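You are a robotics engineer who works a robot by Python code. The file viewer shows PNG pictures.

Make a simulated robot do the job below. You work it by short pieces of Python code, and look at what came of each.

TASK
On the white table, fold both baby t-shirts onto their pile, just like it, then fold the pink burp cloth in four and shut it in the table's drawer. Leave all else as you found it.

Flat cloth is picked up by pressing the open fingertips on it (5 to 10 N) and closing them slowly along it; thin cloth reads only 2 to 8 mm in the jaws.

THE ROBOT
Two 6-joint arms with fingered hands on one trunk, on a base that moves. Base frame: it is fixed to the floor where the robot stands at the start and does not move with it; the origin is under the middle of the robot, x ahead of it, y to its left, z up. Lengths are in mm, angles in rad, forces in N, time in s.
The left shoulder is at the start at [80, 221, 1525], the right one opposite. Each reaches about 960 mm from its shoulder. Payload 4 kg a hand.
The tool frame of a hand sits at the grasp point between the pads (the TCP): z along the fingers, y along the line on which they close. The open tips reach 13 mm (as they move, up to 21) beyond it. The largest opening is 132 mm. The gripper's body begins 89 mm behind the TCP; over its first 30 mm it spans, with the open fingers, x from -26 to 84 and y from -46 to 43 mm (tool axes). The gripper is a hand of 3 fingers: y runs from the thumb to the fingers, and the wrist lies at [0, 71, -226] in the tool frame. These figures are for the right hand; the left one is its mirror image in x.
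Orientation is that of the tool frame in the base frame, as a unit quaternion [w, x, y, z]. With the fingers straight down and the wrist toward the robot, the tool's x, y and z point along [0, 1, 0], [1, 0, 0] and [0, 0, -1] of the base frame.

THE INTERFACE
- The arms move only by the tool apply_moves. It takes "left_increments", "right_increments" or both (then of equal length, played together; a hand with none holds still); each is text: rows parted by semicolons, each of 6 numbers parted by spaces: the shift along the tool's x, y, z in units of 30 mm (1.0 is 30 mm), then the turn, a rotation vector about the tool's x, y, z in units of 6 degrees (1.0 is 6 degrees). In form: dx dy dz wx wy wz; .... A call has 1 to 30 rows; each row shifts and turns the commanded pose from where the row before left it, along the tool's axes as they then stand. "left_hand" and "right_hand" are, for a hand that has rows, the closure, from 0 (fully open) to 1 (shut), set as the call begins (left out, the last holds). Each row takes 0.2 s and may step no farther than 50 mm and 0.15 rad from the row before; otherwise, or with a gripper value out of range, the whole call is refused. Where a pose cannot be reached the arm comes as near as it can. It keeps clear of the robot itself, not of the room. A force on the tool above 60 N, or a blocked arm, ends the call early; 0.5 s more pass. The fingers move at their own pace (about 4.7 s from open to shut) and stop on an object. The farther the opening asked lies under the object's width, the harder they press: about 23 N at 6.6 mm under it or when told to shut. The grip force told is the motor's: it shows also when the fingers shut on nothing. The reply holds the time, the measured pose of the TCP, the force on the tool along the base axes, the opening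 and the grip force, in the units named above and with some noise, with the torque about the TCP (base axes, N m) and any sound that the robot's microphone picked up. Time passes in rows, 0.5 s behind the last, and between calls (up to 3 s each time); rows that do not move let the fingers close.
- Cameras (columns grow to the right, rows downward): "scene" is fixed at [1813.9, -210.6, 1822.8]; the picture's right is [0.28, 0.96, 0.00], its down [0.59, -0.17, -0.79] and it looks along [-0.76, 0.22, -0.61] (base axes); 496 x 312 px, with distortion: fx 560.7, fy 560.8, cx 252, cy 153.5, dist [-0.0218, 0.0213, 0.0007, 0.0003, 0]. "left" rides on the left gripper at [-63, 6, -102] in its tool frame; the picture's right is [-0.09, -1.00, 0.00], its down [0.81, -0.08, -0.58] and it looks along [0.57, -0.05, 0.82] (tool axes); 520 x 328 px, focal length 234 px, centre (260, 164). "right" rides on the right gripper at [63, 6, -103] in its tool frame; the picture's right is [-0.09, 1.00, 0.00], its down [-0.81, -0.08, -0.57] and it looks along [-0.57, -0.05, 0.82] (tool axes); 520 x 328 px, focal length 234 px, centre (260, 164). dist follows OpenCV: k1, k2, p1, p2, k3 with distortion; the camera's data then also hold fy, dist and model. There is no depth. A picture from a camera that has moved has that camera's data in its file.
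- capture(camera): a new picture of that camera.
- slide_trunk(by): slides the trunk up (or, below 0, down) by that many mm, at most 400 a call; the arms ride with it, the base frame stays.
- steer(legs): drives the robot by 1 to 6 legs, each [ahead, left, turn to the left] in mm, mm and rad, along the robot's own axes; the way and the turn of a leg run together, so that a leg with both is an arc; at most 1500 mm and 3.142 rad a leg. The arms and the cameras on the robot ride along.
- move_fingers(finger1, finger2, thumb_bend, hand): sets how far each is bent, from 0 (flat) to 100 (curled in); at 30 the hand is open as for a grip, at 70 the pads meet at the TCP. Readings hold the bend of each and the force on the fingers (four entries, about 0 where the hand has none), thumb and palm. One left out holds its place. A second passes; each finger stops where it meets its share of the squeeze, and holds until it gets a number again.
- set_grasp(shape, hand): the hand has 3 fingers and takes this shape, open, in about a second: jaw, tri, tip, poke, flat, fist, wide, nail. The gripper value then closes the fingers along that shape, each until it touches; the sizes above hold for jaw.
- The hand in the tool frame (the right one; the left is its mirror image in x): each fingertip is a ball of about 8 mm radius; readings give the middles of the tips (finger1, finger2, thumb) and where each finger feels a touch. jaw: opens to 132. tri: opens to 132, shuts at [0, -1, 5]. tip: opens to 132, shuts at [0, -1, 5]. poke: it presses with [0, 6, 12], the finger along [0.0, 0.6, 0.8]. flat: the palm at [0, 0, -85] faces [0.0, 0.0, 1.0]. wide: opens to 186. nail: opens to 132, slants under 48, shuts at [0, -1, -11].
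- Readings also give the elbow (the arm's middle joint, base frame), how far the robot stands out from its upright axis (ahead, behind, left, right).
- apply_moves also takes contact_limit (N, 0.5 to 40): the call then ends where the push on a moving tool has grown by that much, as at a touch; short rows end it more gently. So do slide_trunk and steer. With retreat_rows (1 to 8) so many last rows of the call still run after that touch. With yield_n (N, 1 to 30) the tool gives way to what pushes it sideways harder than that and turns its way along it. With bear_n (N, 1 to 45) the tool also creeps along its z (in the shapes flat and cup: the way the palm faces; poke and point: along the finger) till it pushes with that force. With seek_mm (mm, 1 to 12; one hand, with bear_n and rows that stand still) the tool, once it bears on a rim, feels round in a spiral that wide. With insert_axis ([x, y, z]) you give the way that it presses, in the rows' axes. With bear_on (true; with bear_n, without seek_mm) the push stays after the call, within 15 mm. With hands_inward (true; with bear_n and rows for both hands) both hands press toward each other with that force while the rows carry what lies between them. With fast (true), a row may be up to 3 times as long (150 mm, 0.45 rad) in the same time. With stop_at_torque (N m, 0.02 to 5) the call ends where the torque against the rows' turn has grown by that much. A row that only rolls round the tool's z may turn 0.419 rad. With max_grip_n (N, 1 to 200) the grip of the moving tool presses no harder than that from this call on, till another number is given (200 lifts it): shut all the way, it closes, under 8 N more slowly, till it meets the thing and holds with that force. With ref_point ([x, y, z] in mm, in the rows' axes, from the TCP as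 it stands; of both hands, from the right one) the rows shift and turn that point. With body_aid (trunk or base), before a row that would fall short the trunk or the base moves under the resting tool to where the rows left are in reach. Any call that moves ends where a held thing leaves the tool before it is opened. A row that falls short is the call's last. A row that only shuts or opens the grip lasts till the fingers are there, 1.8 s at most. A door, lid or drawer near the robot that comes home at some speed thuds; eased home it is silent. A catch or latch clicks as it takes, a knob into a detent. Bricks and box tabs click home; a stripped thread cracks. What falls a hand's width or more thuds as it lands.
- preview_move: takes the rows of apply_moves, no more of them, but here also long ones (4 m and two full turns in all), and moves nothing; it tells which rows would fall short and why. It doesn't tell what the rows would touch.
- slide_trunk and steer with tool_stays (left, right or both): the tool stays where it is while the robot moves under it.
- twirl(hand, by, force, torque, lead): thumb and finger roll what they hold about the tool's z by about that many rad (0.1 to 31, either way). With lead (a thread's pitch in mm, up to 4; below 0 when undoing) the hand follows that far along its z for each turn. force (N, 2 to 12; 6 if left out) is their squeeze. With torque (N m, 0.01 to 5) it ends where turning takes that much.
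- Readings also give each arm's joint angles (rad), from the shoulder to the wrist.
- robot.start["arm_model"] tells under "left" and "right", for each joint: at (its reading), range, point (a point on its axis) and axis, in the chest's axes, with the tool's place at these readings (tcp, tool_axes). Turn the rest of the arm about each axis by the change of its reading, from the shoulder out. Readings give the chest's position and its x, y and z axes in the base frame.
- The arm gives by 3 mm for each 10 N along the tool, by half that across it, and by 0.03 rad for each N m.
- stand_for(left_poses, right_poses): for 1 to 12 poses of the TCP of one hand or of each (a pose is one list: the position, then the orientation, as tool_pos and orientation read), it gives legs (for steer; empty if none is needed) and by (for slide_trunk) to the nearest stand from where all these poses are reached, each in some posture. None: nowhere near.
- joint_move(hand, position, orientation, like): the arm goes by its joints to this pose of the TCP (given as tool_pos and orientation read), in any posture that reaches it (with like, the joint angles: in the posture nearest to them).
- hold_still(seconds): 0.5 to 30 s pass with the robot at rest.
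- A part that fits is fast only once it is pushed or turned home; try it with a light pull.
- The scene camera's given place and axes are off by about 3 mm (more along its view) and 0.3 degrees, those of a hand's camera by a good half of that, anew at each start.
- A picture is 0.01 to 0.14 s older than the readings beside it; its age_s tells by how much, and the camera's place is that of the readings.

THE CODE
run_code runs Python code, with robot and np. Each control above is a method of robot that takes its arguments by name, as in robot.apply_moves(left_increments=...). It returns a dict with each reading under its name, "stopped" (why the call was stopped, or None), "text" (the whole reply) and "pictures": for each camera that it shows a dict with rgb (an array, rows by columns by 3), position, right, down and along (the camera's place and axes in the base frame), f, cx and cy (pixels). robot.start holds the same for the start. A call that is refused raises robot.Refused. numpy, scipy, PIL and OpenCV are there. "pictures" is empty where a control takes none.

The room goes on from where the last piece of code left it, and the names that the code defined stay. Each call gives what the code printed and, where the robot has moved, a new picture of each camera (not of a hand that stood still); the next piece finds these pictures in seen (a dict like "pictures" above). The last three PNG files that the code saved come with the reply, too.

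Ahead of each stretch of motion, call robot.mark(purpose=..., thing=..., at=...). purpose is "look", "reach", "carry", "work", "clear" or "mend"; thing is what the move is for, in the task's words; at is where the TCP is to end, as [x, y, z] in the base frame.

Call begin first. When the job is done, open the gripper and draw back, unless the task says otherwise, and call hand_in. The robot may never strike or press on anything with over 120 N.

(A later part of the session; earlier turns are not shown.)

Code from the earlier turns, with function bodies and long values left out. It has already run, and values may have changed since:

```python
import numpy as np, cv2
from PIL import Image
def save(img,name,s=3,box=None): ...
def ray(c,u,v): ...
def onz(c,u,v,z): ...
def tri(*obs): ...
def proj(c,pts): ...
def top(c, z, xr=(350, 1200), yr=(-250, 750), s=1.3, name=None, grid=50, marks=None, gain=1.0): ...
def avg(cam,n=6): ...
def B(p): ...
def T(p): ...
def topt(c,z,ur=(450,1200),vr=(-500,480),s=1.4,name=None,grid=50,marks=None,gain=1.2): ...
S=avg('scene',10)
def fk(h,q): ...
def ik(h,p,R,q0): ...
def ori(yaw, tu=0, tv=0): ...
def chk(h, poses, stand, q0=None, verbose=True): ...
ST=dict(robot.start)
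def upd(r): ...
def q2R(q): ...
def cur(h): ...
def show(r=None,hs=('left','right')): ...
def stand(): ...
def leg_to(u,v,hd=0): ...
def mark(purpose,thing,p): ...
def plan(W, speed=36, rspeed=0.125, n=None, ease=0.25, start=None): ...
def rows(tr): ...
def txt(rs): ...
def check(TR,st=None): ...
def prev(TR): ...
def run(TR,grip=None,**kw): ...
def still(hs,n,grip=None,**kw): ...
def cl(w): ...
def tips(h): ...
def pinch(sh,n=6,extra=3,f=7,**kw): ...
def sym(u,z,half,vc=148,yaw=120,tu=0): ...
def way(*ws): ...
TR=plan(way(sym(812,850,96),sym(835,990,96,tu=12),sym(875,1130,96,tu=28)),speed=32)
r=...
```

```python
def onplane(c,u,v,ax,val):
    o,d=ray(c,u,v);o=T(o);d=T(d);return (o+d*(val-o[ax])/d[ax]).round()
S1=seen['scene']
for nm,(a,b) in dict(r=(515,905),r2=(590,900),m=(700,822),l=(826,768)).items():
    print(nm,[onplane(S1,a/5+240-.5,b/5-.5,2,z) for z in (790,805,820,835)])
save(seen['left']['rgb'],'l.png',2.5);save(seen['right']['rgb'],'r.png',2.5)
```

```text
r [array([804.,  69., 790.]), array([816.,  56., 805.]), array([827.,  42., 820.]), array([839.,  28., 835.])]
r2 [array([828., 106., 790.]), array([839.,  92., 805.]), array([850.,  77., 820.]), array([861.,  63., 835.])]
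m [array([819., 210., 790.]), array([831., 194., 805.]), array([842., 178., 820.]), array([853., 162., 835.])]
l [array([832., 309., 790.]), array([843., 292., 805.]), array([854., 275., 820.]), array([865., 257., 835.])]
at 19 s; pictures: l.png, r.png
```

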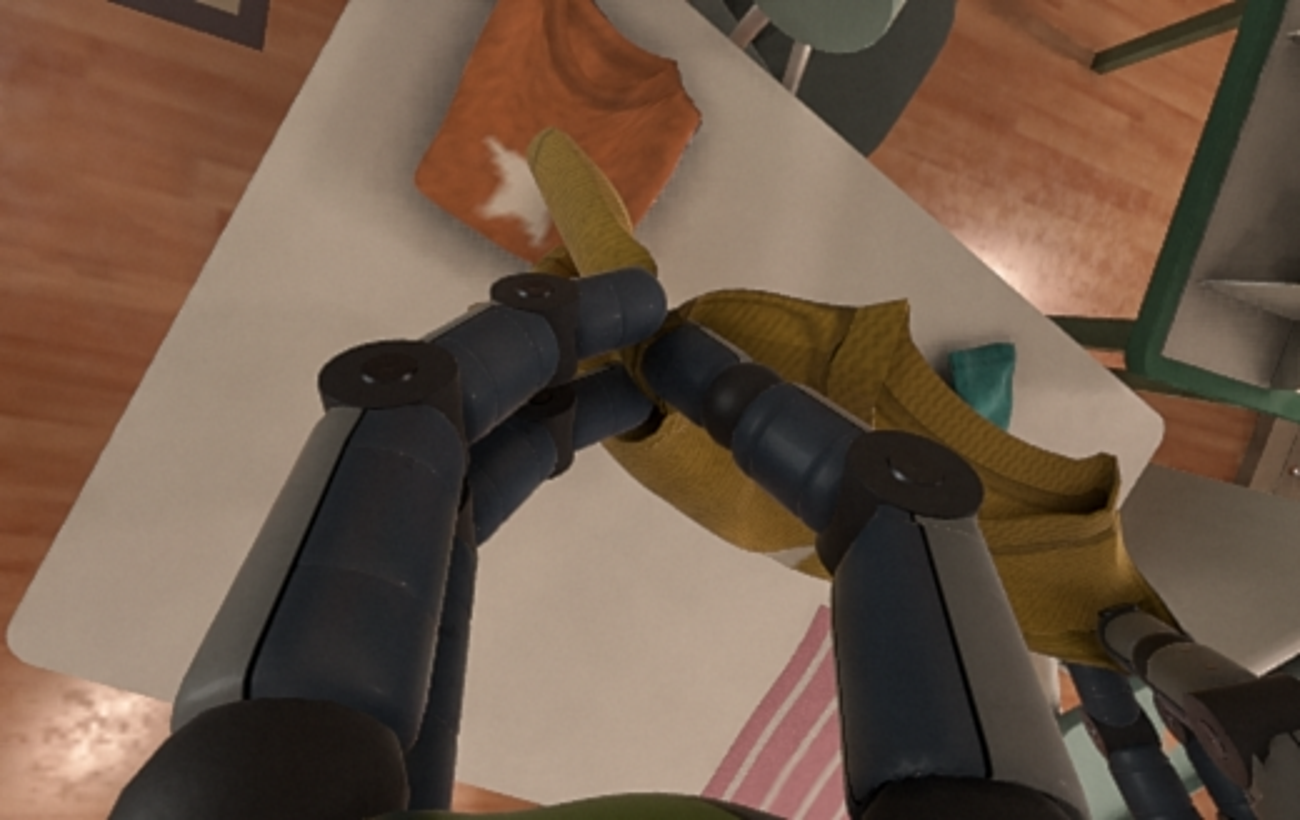

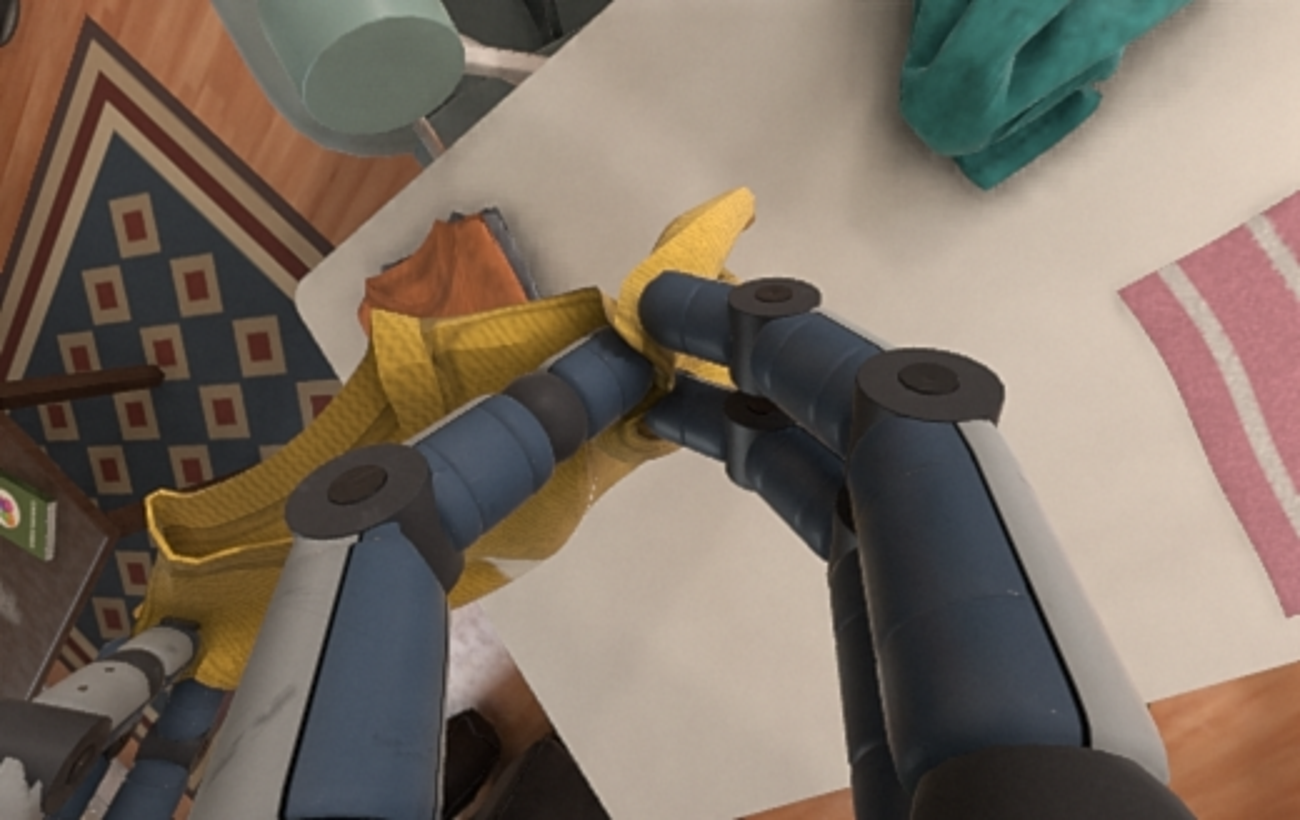

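```python
LP1=dict(seen)
for tuf in (50,60):
    TR=plan(way(sym(895,1100,96,tu=30,yaw=116),sym(865,1050,96,tu=33,yaw=112),sym(770,955,96,tu=40,yaw=105),sym(665,865,96,tu=48,yaw=97),sym(590,825,96,tu=tuf-2,yaw=92),sym(560,815,96,tu=tuf,yaw=90)),speed=26)
    check(TR)
prev(TR)
```

```text
left n 23 maxerr 0.0 at 9 qmin [-0.29 -0.67  1.84  0.53 -1.44  0.7 ] qmax [-0.08  0.4   1.99  1.14 -0.52  2.2 ] dq 0.11 step 26 0.04
right n 23 maxerr 0.0 at 9 qmin [-0.66 -0.61  1.82  0.45 -1.4   1.24] qmax [-0.18  0.42  1.97  0.77 -0.26  2.27] dq 0.08 step 26 0.04
left n 23 maxerr 0.0 at 9 qmin [-0.36 -0.68  1.79  0.53 -1.44  0.09] qmax [-0.08  0.4   1.99  1.66 -0.37  2.2 ] dq 0.18 step 26 0.06
right n 23 maxerr 1.3 at 23 qmin [-0.77 -0.62  1.77  0.45 -1.4  -0.93] qmax [-0.18  0.42  1.97  2.86 -0.02  2.27] dq 1.12 step 26 0.06
every row is in reach
left fingertips at the last pose, as now bent (base frame): [[432.0, 449.0, 822.0], [421.0, 445.0, 801.0], [431.0, 436.0, 812.0]]
right fingertips at the last pose, as now bent (base frame): [[510.0, 260.0, 822.0], [498.0, 257.0, 802.0], [497.0, 271.0, 813.0]]
at 22 s; pictures: scene
```

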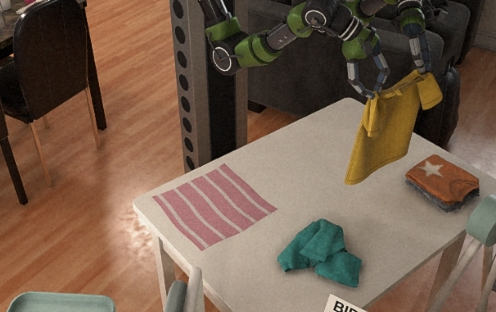

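```python
TR=plan(way(sym(895,1100,96,tu=30,yaw=116),sym(865,1050,96,tu=33,yaw=112),sym(770,955,96,tu=40,yaw=105),sym(700,893,96,tu=45,yaw=100)),speed=26)
mark('work','yellow baby t-shirt: lay it on its front',(560,244,815))
r=run(TR)
def look(z=783,ur=(450,1150),vr=(-150,450),s=1.5,box=(240,60,496,250),n=3):
    global SC
    SC=avg('scene',n);topt(SC,z,ur,vr,s,'top.png');save(SC['rgb'],'s.png',5,box)
look()
```

```text
t 25.7 stopped: None []
left [701.2 243.5 892.9] yaw 97 z [ 0.71  0.   -0.7 ] F [4.5 2.3 0.3] w 0.0 g 23.4 ff [0.1, 0.0, 0.0, 0.1, 0.1, 0.1] q [-0.13 -0.34  1.97  0.82 -0.83  1.26]
right [700.5  52.2 892.6] yaw -97 z [ 0.71  0.   -0.71] F [1.  0.8 0.6] w 0.7 g 22.6 ff [0.1, 0.0, 0.1, 0.1, 0.0, 0.1] q [-0.3  -0.32  1.95  0.7  -0.72  1.43]
at 26 s; pictures: scene, right, left, top.png, s.png
```

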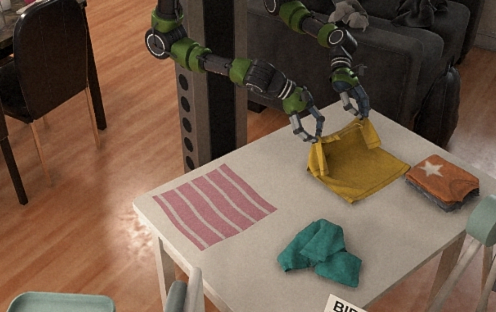

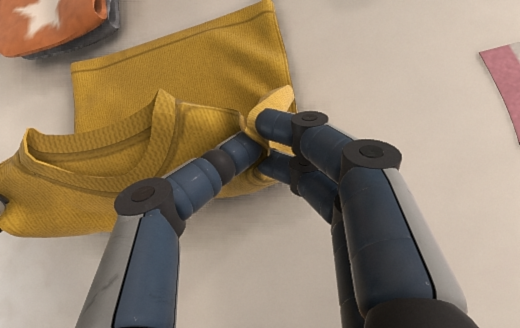

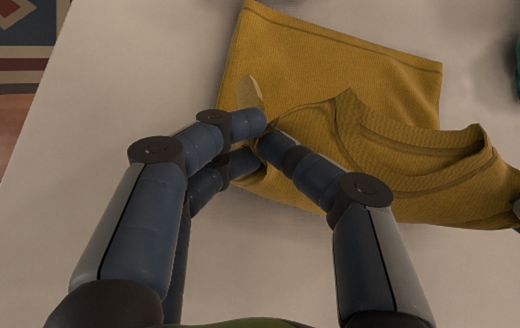

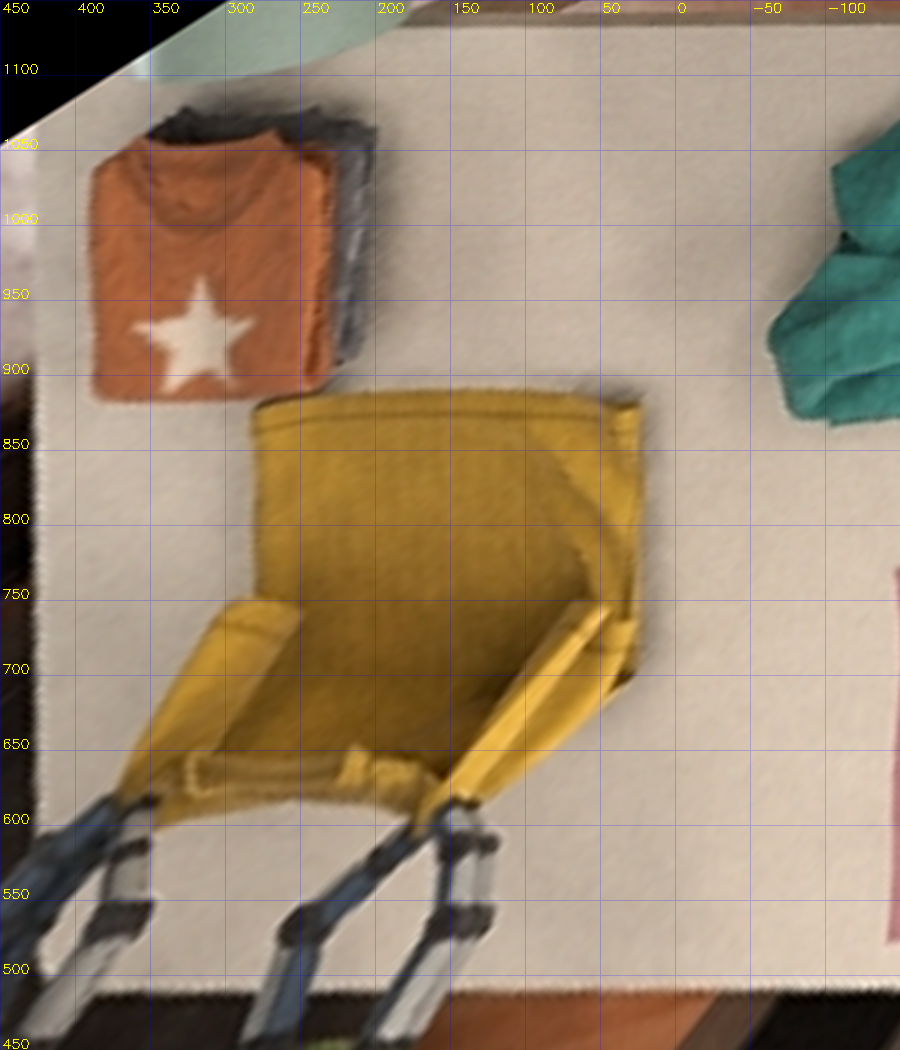

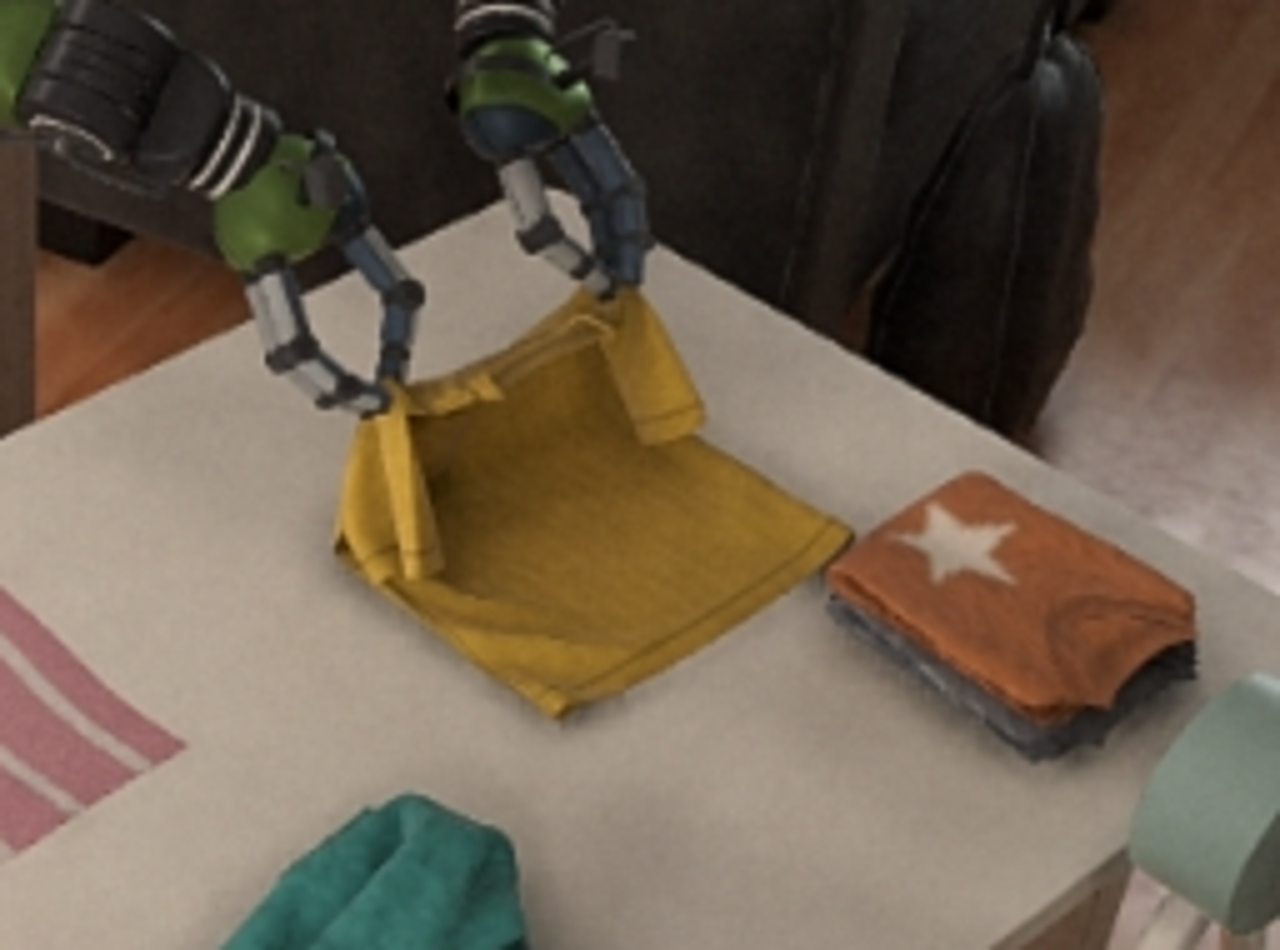

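```python
for tuf,yw in ((75,60),(75,75),(75,90),(75,110),(65,70),(85,70)):
    print(tuf,yw)
    TR=plan(way(sym(620,845,98,tu=(45+tuf)/2+3,yaw=(100+yw)/2),sym(555,818,100,tu=tuf,yaw=yw)),speed=20)
    check(TR)
    o=chk('right',TR['right'],stand(),ST['right_joint angles'],False);pts=fk('right',o[-1][0])[2];print('elbow',pts[3].round(),'wrist',pts[5].round())
```

```text
75 60
left n 11 maxerr 0.0 at 2 qmin [-0.53 -0.68  1.73  0.83 -0.83 -0.22] qmax [-0.13 -0.36  1.97  1.47 -0.15  1.25] dq 0.19 step 18 0.11
right n 11 maxerr 0.0 at 2 qmin [-0.95 -0.61  1.7  -1.24 -0.72  0.8 ] qmax [-0.31 -0.33  1.95  0.88 -0.11  2.69] dq 0.97 step 18 0.11
elbow [ -31. -371. -330.] wrist [ 136. -137. -519.]
75 75
left n 11 maxerr 0.0 at 8 qmin [-0.47 -0.67  1.66  0.83 -0.83 -0.83] qmax [-0.13 -0.36  1.97  2.25 -0.31  1.25] dq 0.27 step 18 0.08
right n 11 maxerr 13.2 at 11 qmin [-0.74 -0.62  1.66  0.69 -0.72 -1.31] qmax [-0.31 -0.33  1.95  2.86 -0.07  1.45] dq 0.81 step 18 0.08
elbow [ -62. -348. -328.] wrist [ 142. -161. -532.]
75 90
left n 11 maxerr 0.0 at 2 qmin [-0.47 -0.65  1.59  0.83 -0.83 -0.97] qmax [-0.13 -0.36  1.97  2.61 -0.46  1.25] dq 0.29 step 18 0.06
right n 11 maxerr 17.4 at 11 qmin [-0.68 -0.61  1.59  0.69 -0.72 -1.14] qmax [-0.31 -0.33  1.95  2.86 -0.16  1.45] dq 0.71 step 18 0.06
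elbow [ -66. -337. -330.] wrist [ 140. -170. -549.]
75 110
left n 11 maxerr 4.2 at 11 qmin [-0.48 -0.62  1.49  0.83 -0.83 -0.92] qmax [-0.13 -0.36  1.97  2.86 -0.47  1.25] dq 0.33 step 18 0.06
right n 11 maxerr 27.2 at 11 qmin [-0.61 -0.58  1.49  0.69 -0.72 -0.9 ] qmax [-0.31 -0.33  1.95  2.86 -0.19  1.45] dq 0.82 step 18 0.06
elbow [ -68. -318. -335.] wrist [ 139. -180. -573.]
65 70
left n 11 maxerr 0.0 at 3 qmin [-0.38 -0.7   1.82  0.83 -0.83  0.22] qmax [-0.13 -0.36  1.97  1.2  -0.37  1.25] dq 0.15 step 18 0.08
right n 11 maxerr 0.0 at 9 qmin [-0.81 -0.63  1.8  -0.14 -0.72  0.92] qmax [-0.31 -0.33  1.95  0.85 -0.15  1.76] dq 0.33 step 18 0.08
elbow [ -55. -360. -325.] wrist [ 151. -143. -494.]
85 70
left n 11 maxerr 0.4 at 11 qmin [-0.57 -0.63  1.53  0.83 -0.83 -1.56] qmax [-0.13 -0.36  1.97  2.86 -0.37  1.25] dq 0.43 step 18 0.10
right n 11 maxerr 21.8 at 11 qmin [-0.69 -0.59  1.54  0.69 -0.72 -1.52] qmax [-0.31 -0.33  1.95  2.86 -0.12  1.45] dq 0.80 step 18 0.10
elbow [ -61. -333. -333.] wrist [ 138. -171. -563.]
at 26 s; pictures: none, as the robot has not moved
```

```python
TR=plan(way(sym(620,842,98,tu=54,yaw=85),sym(555,814,101,tu=61,yaw=72)),speed=20)
if check(TR): r=run(TR)
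look()
```

```text
left n 11 maxerr 0.0 at 6 qmin [-0.33 -0.69  1.84  0.83 -0.83  0.35] qmax [-0.13 -0.36  1.97  1.11 -0.45  1.25] dq 0.11 step 19 0.07
right n 11 maxerr 0.0 at 5 qmin [-0.75 -0.63  1.82  0.27 -0.72  1.03] qmax [-0.31 -0.33  1.95  0.77 -0.21  1.45] dq 0.16 step 19 0.07
t 29.3 stopped: None []
left [554.2 248.6 814.8] yaw 81 z [ 0.87 -0.   -0.48] F [4.8 2.4 0.6] w 0.0 g 22.3 ff [0.1, 0.0, 0.0, 0.1, 0.1, 0.0] q [-0.33 -0.68  1.84  1.1  -0.45  0.37]
right [554.8  47.4 813.8] yaw -81 z [ 0.88  0.   -0.48] F [0.7 1.9 0.8] w 0.3 g 22.8 ff [0.1, 0.0, 0.0, 0.1, 0.0, 0.0] q [-0.71 -0.62  1.82  0.44 -0.22  1.21]
at 30 s; pictures: scene, right, left, top.png, s.png
```

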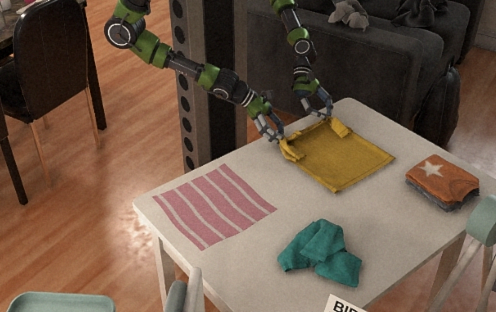

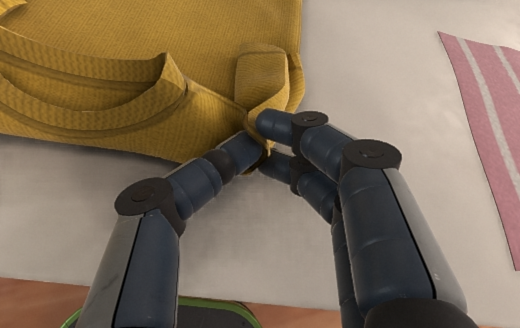

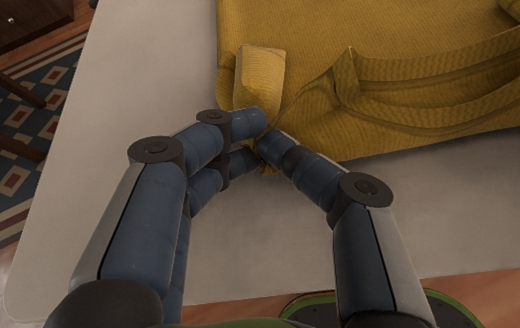

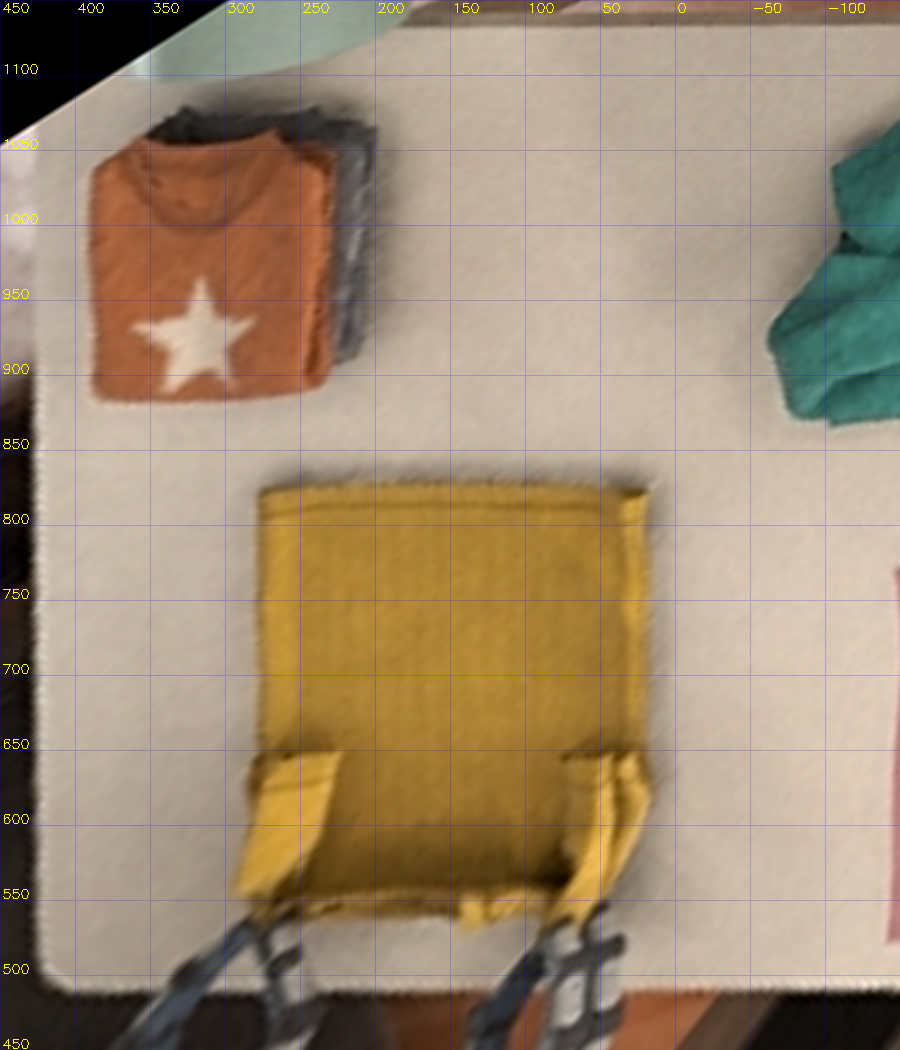

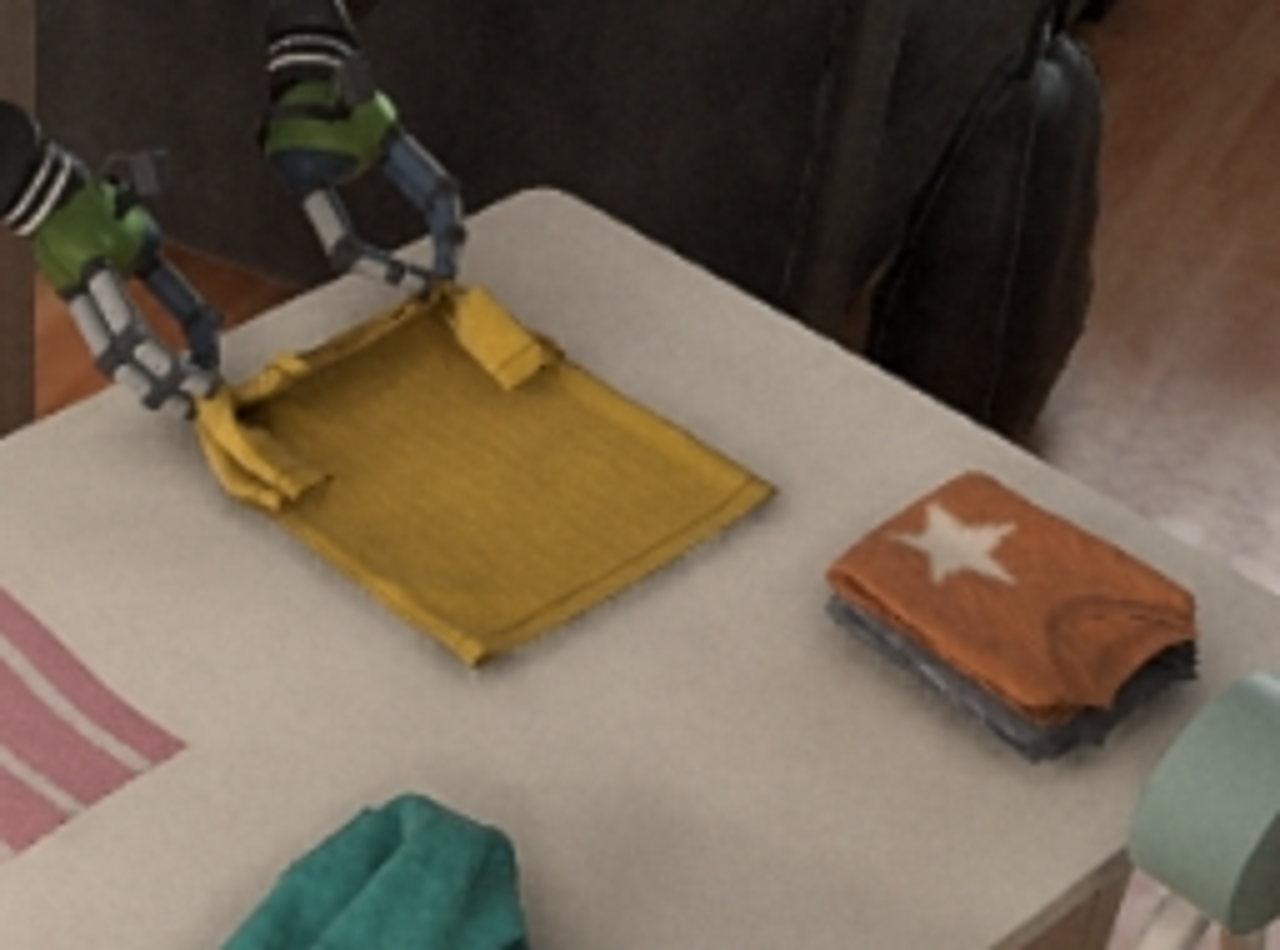

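```python
mark('clear','yellow baby t-shirt',(515,255,880))
TR=plan(way(sym(528,835,104,tu=58,yaw=76),sym(515,885,108,tu=40,yaw=90)),speed=22)
TR={h:[t[0]]*4+t for h,t in TR.items()}
if check(TR): r=run(TR,cl(36))
look()
```

```text
left n 10 maxerr 0.0 at 9 qmin [-0.38 -0.82  1.84  0.82 -0.81  0.35] qmax [-0.21 -0.69  2.24  1.12 -0.43  1.12] dq 0.21 step 20 0.12
right n 10 maxerr 0.0 at 5 qmin [-0.88 -0.75  1.82 -0.17 -0.58  1.39] qmax [-0.67 -0.63  2.22  0.38 -0.2   1.98] dq 0.36 step 20 0.12
t 33.9 stopped: None []
left [516.  255.5 883.9] yaw 90 z [ 0.64  0.01 -0.77] F [2.9 2.1 0.2] w 36.8 g 0.1 ff [0.0, 0.1, 0.0, 0.1, 0.0, 0.0] q [-0.23 -0.8   2.23  0.79 -0.8   1.17]
right [515.6  40.  884. ] yaw -90 z [ 0.65 -0.   -0.76] F [-0.4  0.2  0.4] w 37.4 g 0.0 ff [0.0, 0.0, 0.0, 0.0, 0.0, 0.1] q [-0.63 -0.74  2.21  0.42 -0.58  1.69]
at 34 s; pictures: scene, right, left, top.png, s.png
```

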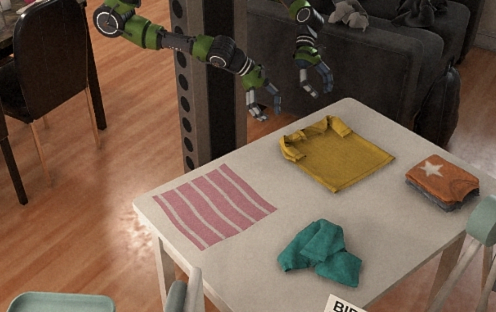

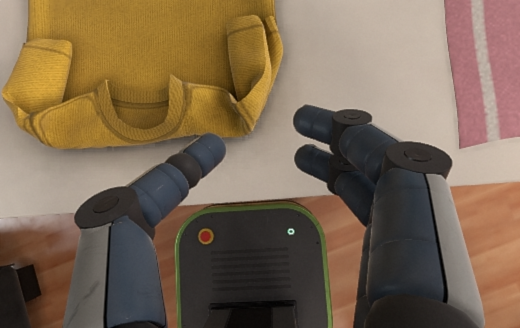

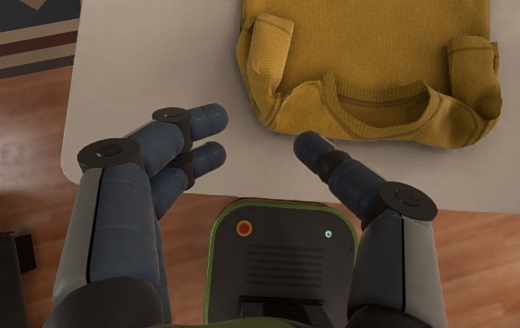

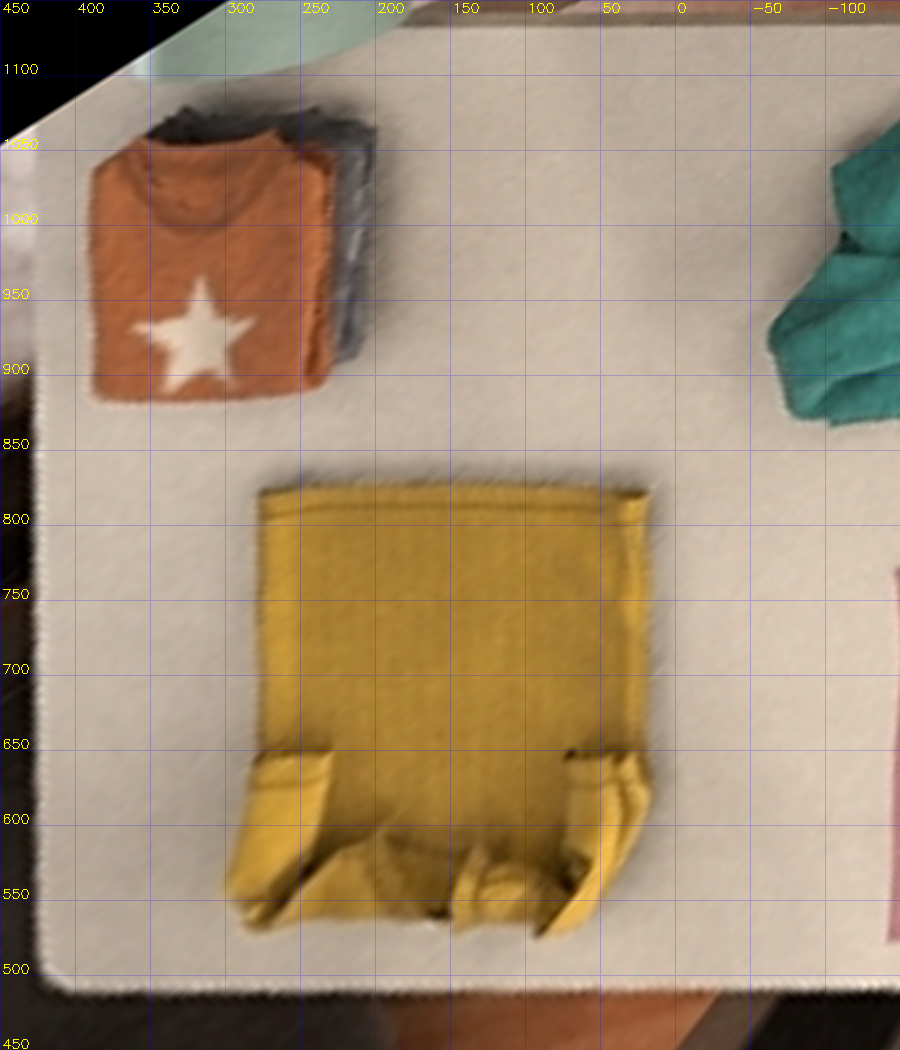

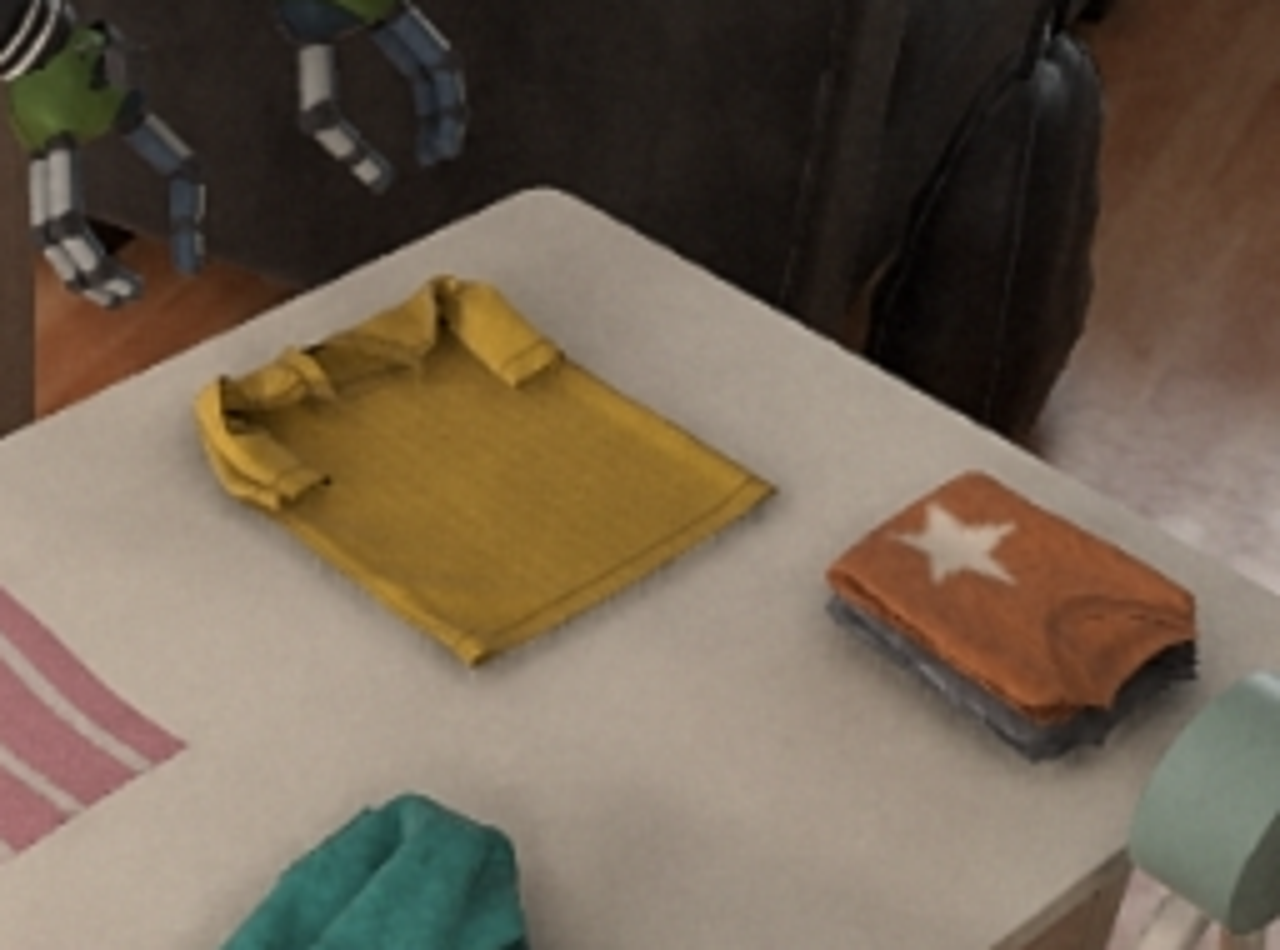

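```python
CL=avg('left',4);CR=avg('right',4)
def crop(c,box,s,name,gain=1.3,step=20):
    im=np.clip(c['rgb'].astype(float)*gain,0,255).astype(np.uint8)
    x0,y0,x1,y1=box
    M=np.array([[s,0,-x0*s],[0,s,-y0*s]],float)
    o=cv2.warpAffine(im,M,(int((x1-x0)*s),int((y1-y0)*s)),flags=cv2.INTER_CUBIC)
    for x in range((x0//step+1)*step,x1,step):
        cv2.line(o,(int((x-x0)*s),0),(int((x-x0)*s),8),(0,255,255),1);cv2.putText(o,str(x),(int((x-x0)*s)-12,22),0,.45,(0,255,255),1)
    for y in range((y0//step+1)*step,y1,step):
        cv2.line(o,(0,int((y-y0)*s)),(8,int((y-y0)*s)),(0,255,255),1);cv2.putText(o,str(y),(10,int((y-y0)*s)+4),0,.45,(0,255,255),1)
    Image.fromarray(o).save(name)
crop(CL,(220,0,520,170),5,'l.png',1.7);crop(CR,(0,0,300,170),5,'r.png',1.2);crop(SC,(270,105,370,175),14,'s.png',step=10)
```

```text
at 34 s; pictures: l.png, r.png, s.png
```

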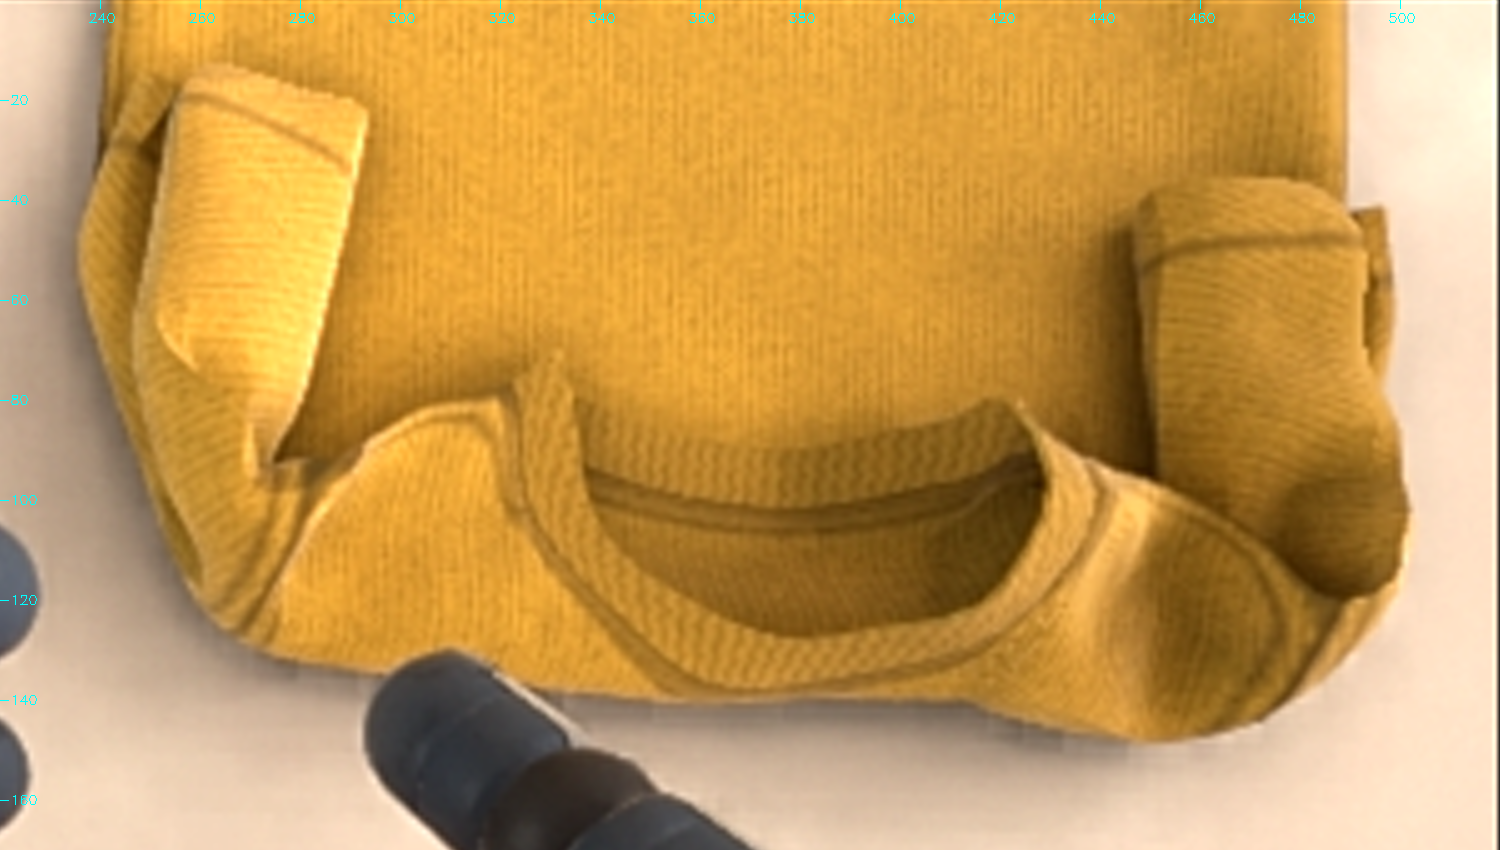

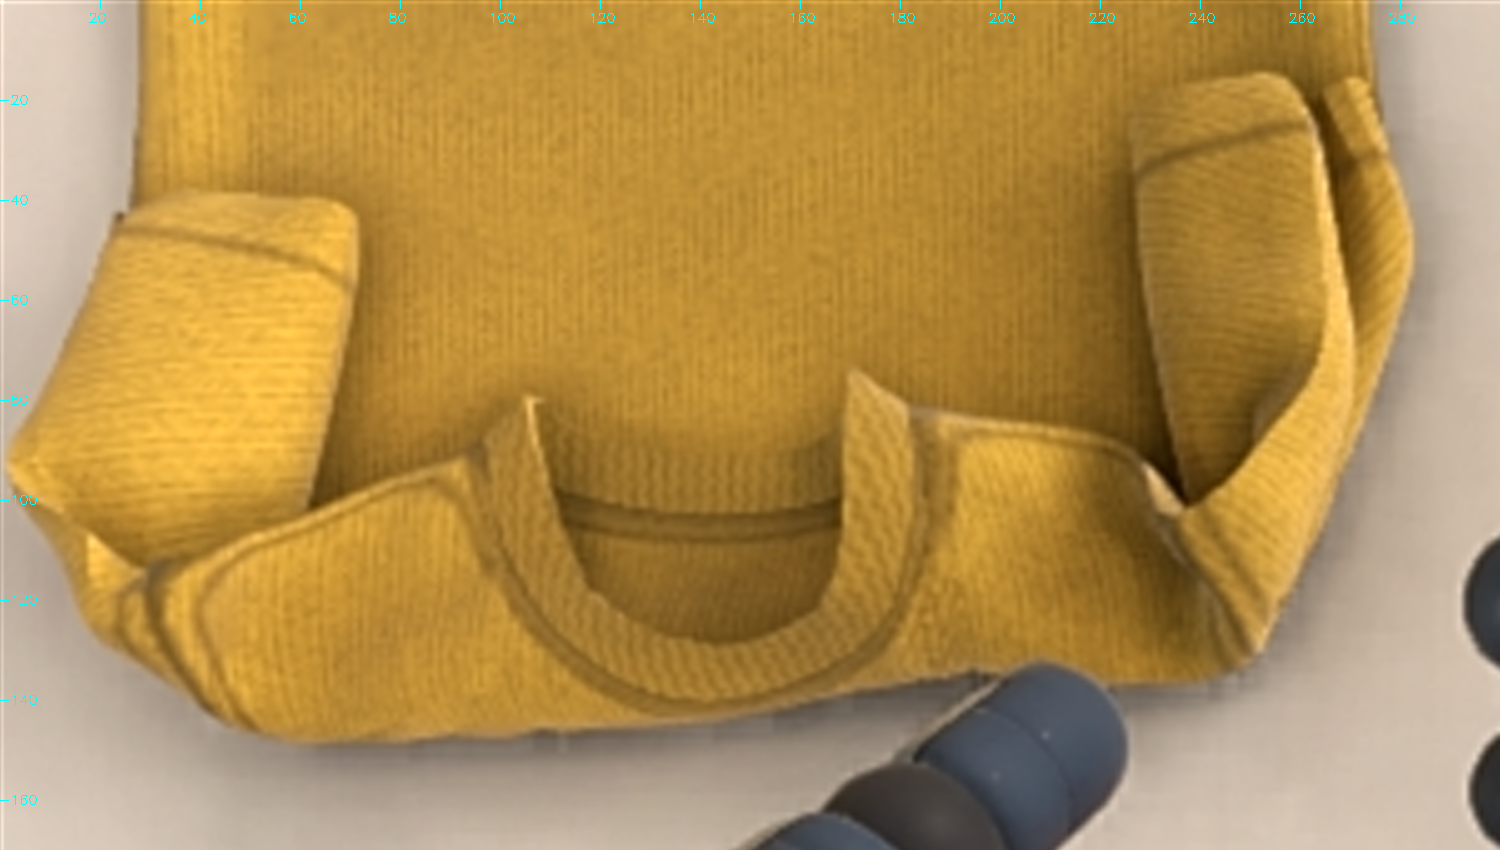

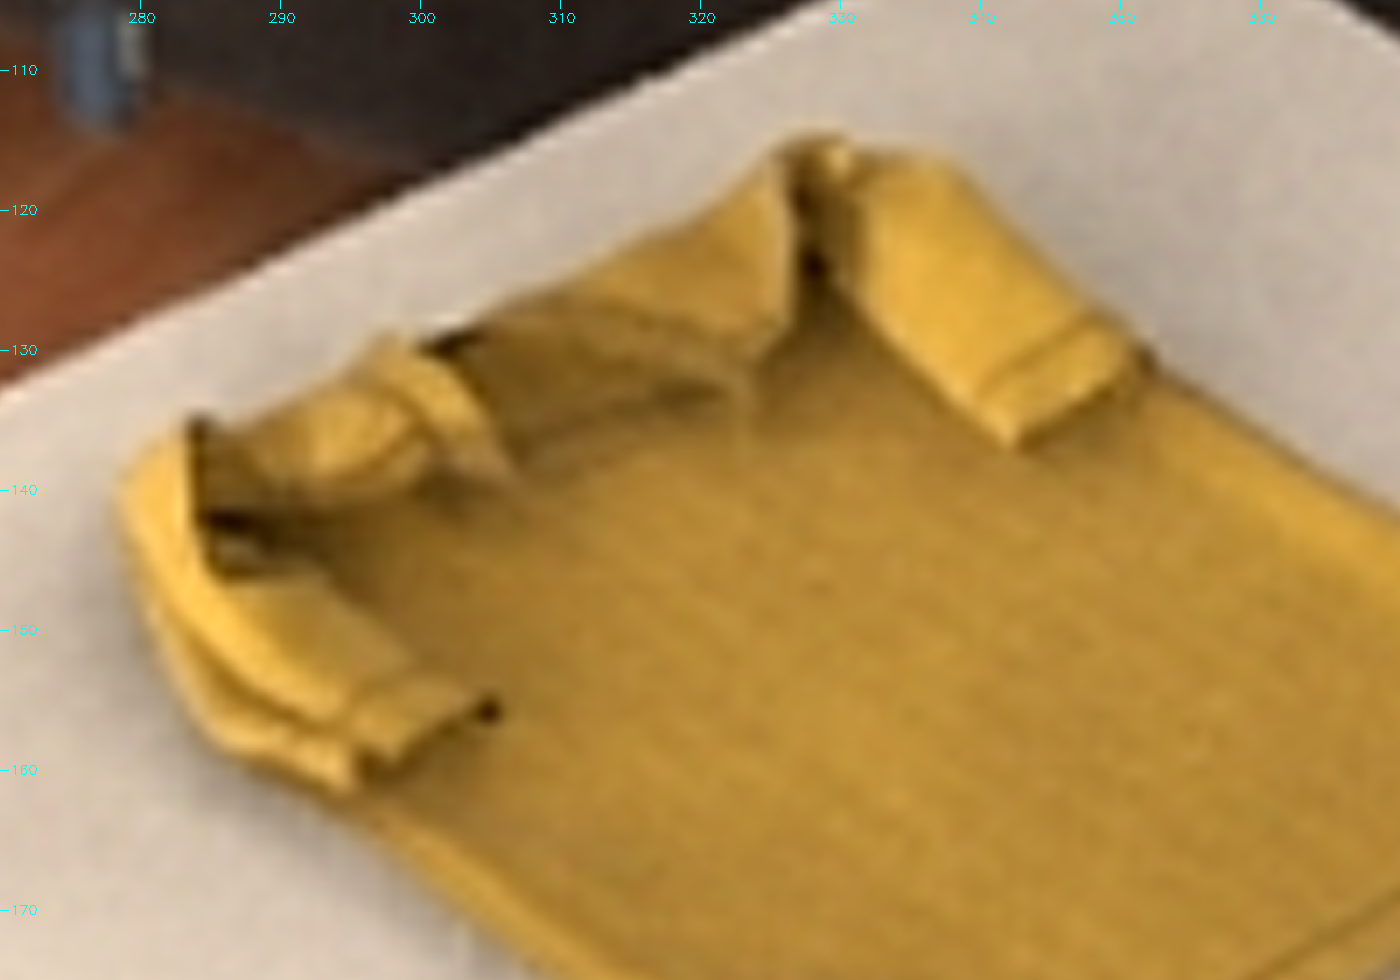

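```python
def t3(*o):
    p,e=tri(*o);return T(p).round(),e
for nm,a,b in [('Lcuff in',(293.5,23),(71,43)),('Lcuff seam in',(290,33),(70.5,56)),('Lcuff seam out',(256,20),(23,45)),('Lneck',(331,70),(106,80)),('Rneck',(424,80),(170,74)),('Rcuff seam in',(448,54),(227,35)),('Rcuff seam out',(492,47),(262,25)),('Rlow',(497,41),(273,16)),('Lsh',(274,97),(30,114)),('Rsh',(485,119),(236,102)),('frontneck',(381,127),(145,128)),('Lridge',(252,62),(2,92))]:
    print(nm,t3((CL,*a),(CR,*b)))
crop(LP1['left'],(150,0,300,120),8,'l.png',1.6);crop(S,(395,145,490,220),12,'s.png',step=10)
```

```text
Lcuff in (array([655., 228., 790.]), [1.5, 1.5])
Lcuff seam in (array([643., 231., 788.]), [2.9, 2.9])
Lcuff seam out (array([646., 264., 802.]), [0.1, 0.1])
Lneck (array([610., 190., 792.]), [1.1, 1.1])
Rneck (array([598., 116., 816.]), [0.9, 0.9])
Rcuff seam in (array([644.,  69., 788.]), [1.2, 1.2])
Rcuff seam out (array([647.,  34., 798.]), [1.2, 1.2])
Rlow (array([658.,  23., 793.]), [0.7, 0.7])
Lsh (array([573., 244., 812.]), [0.6, 0.6])
Rsh (array([568.,  60., 816.]), [1.0, 1.0])
frontneck (array([556., 145., 803.]), [1.2, 1.2])
Lridge (array([595., 264., 819.]), [2.1, 2.1])
at 34 s; pictures: l.png, s.png
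```

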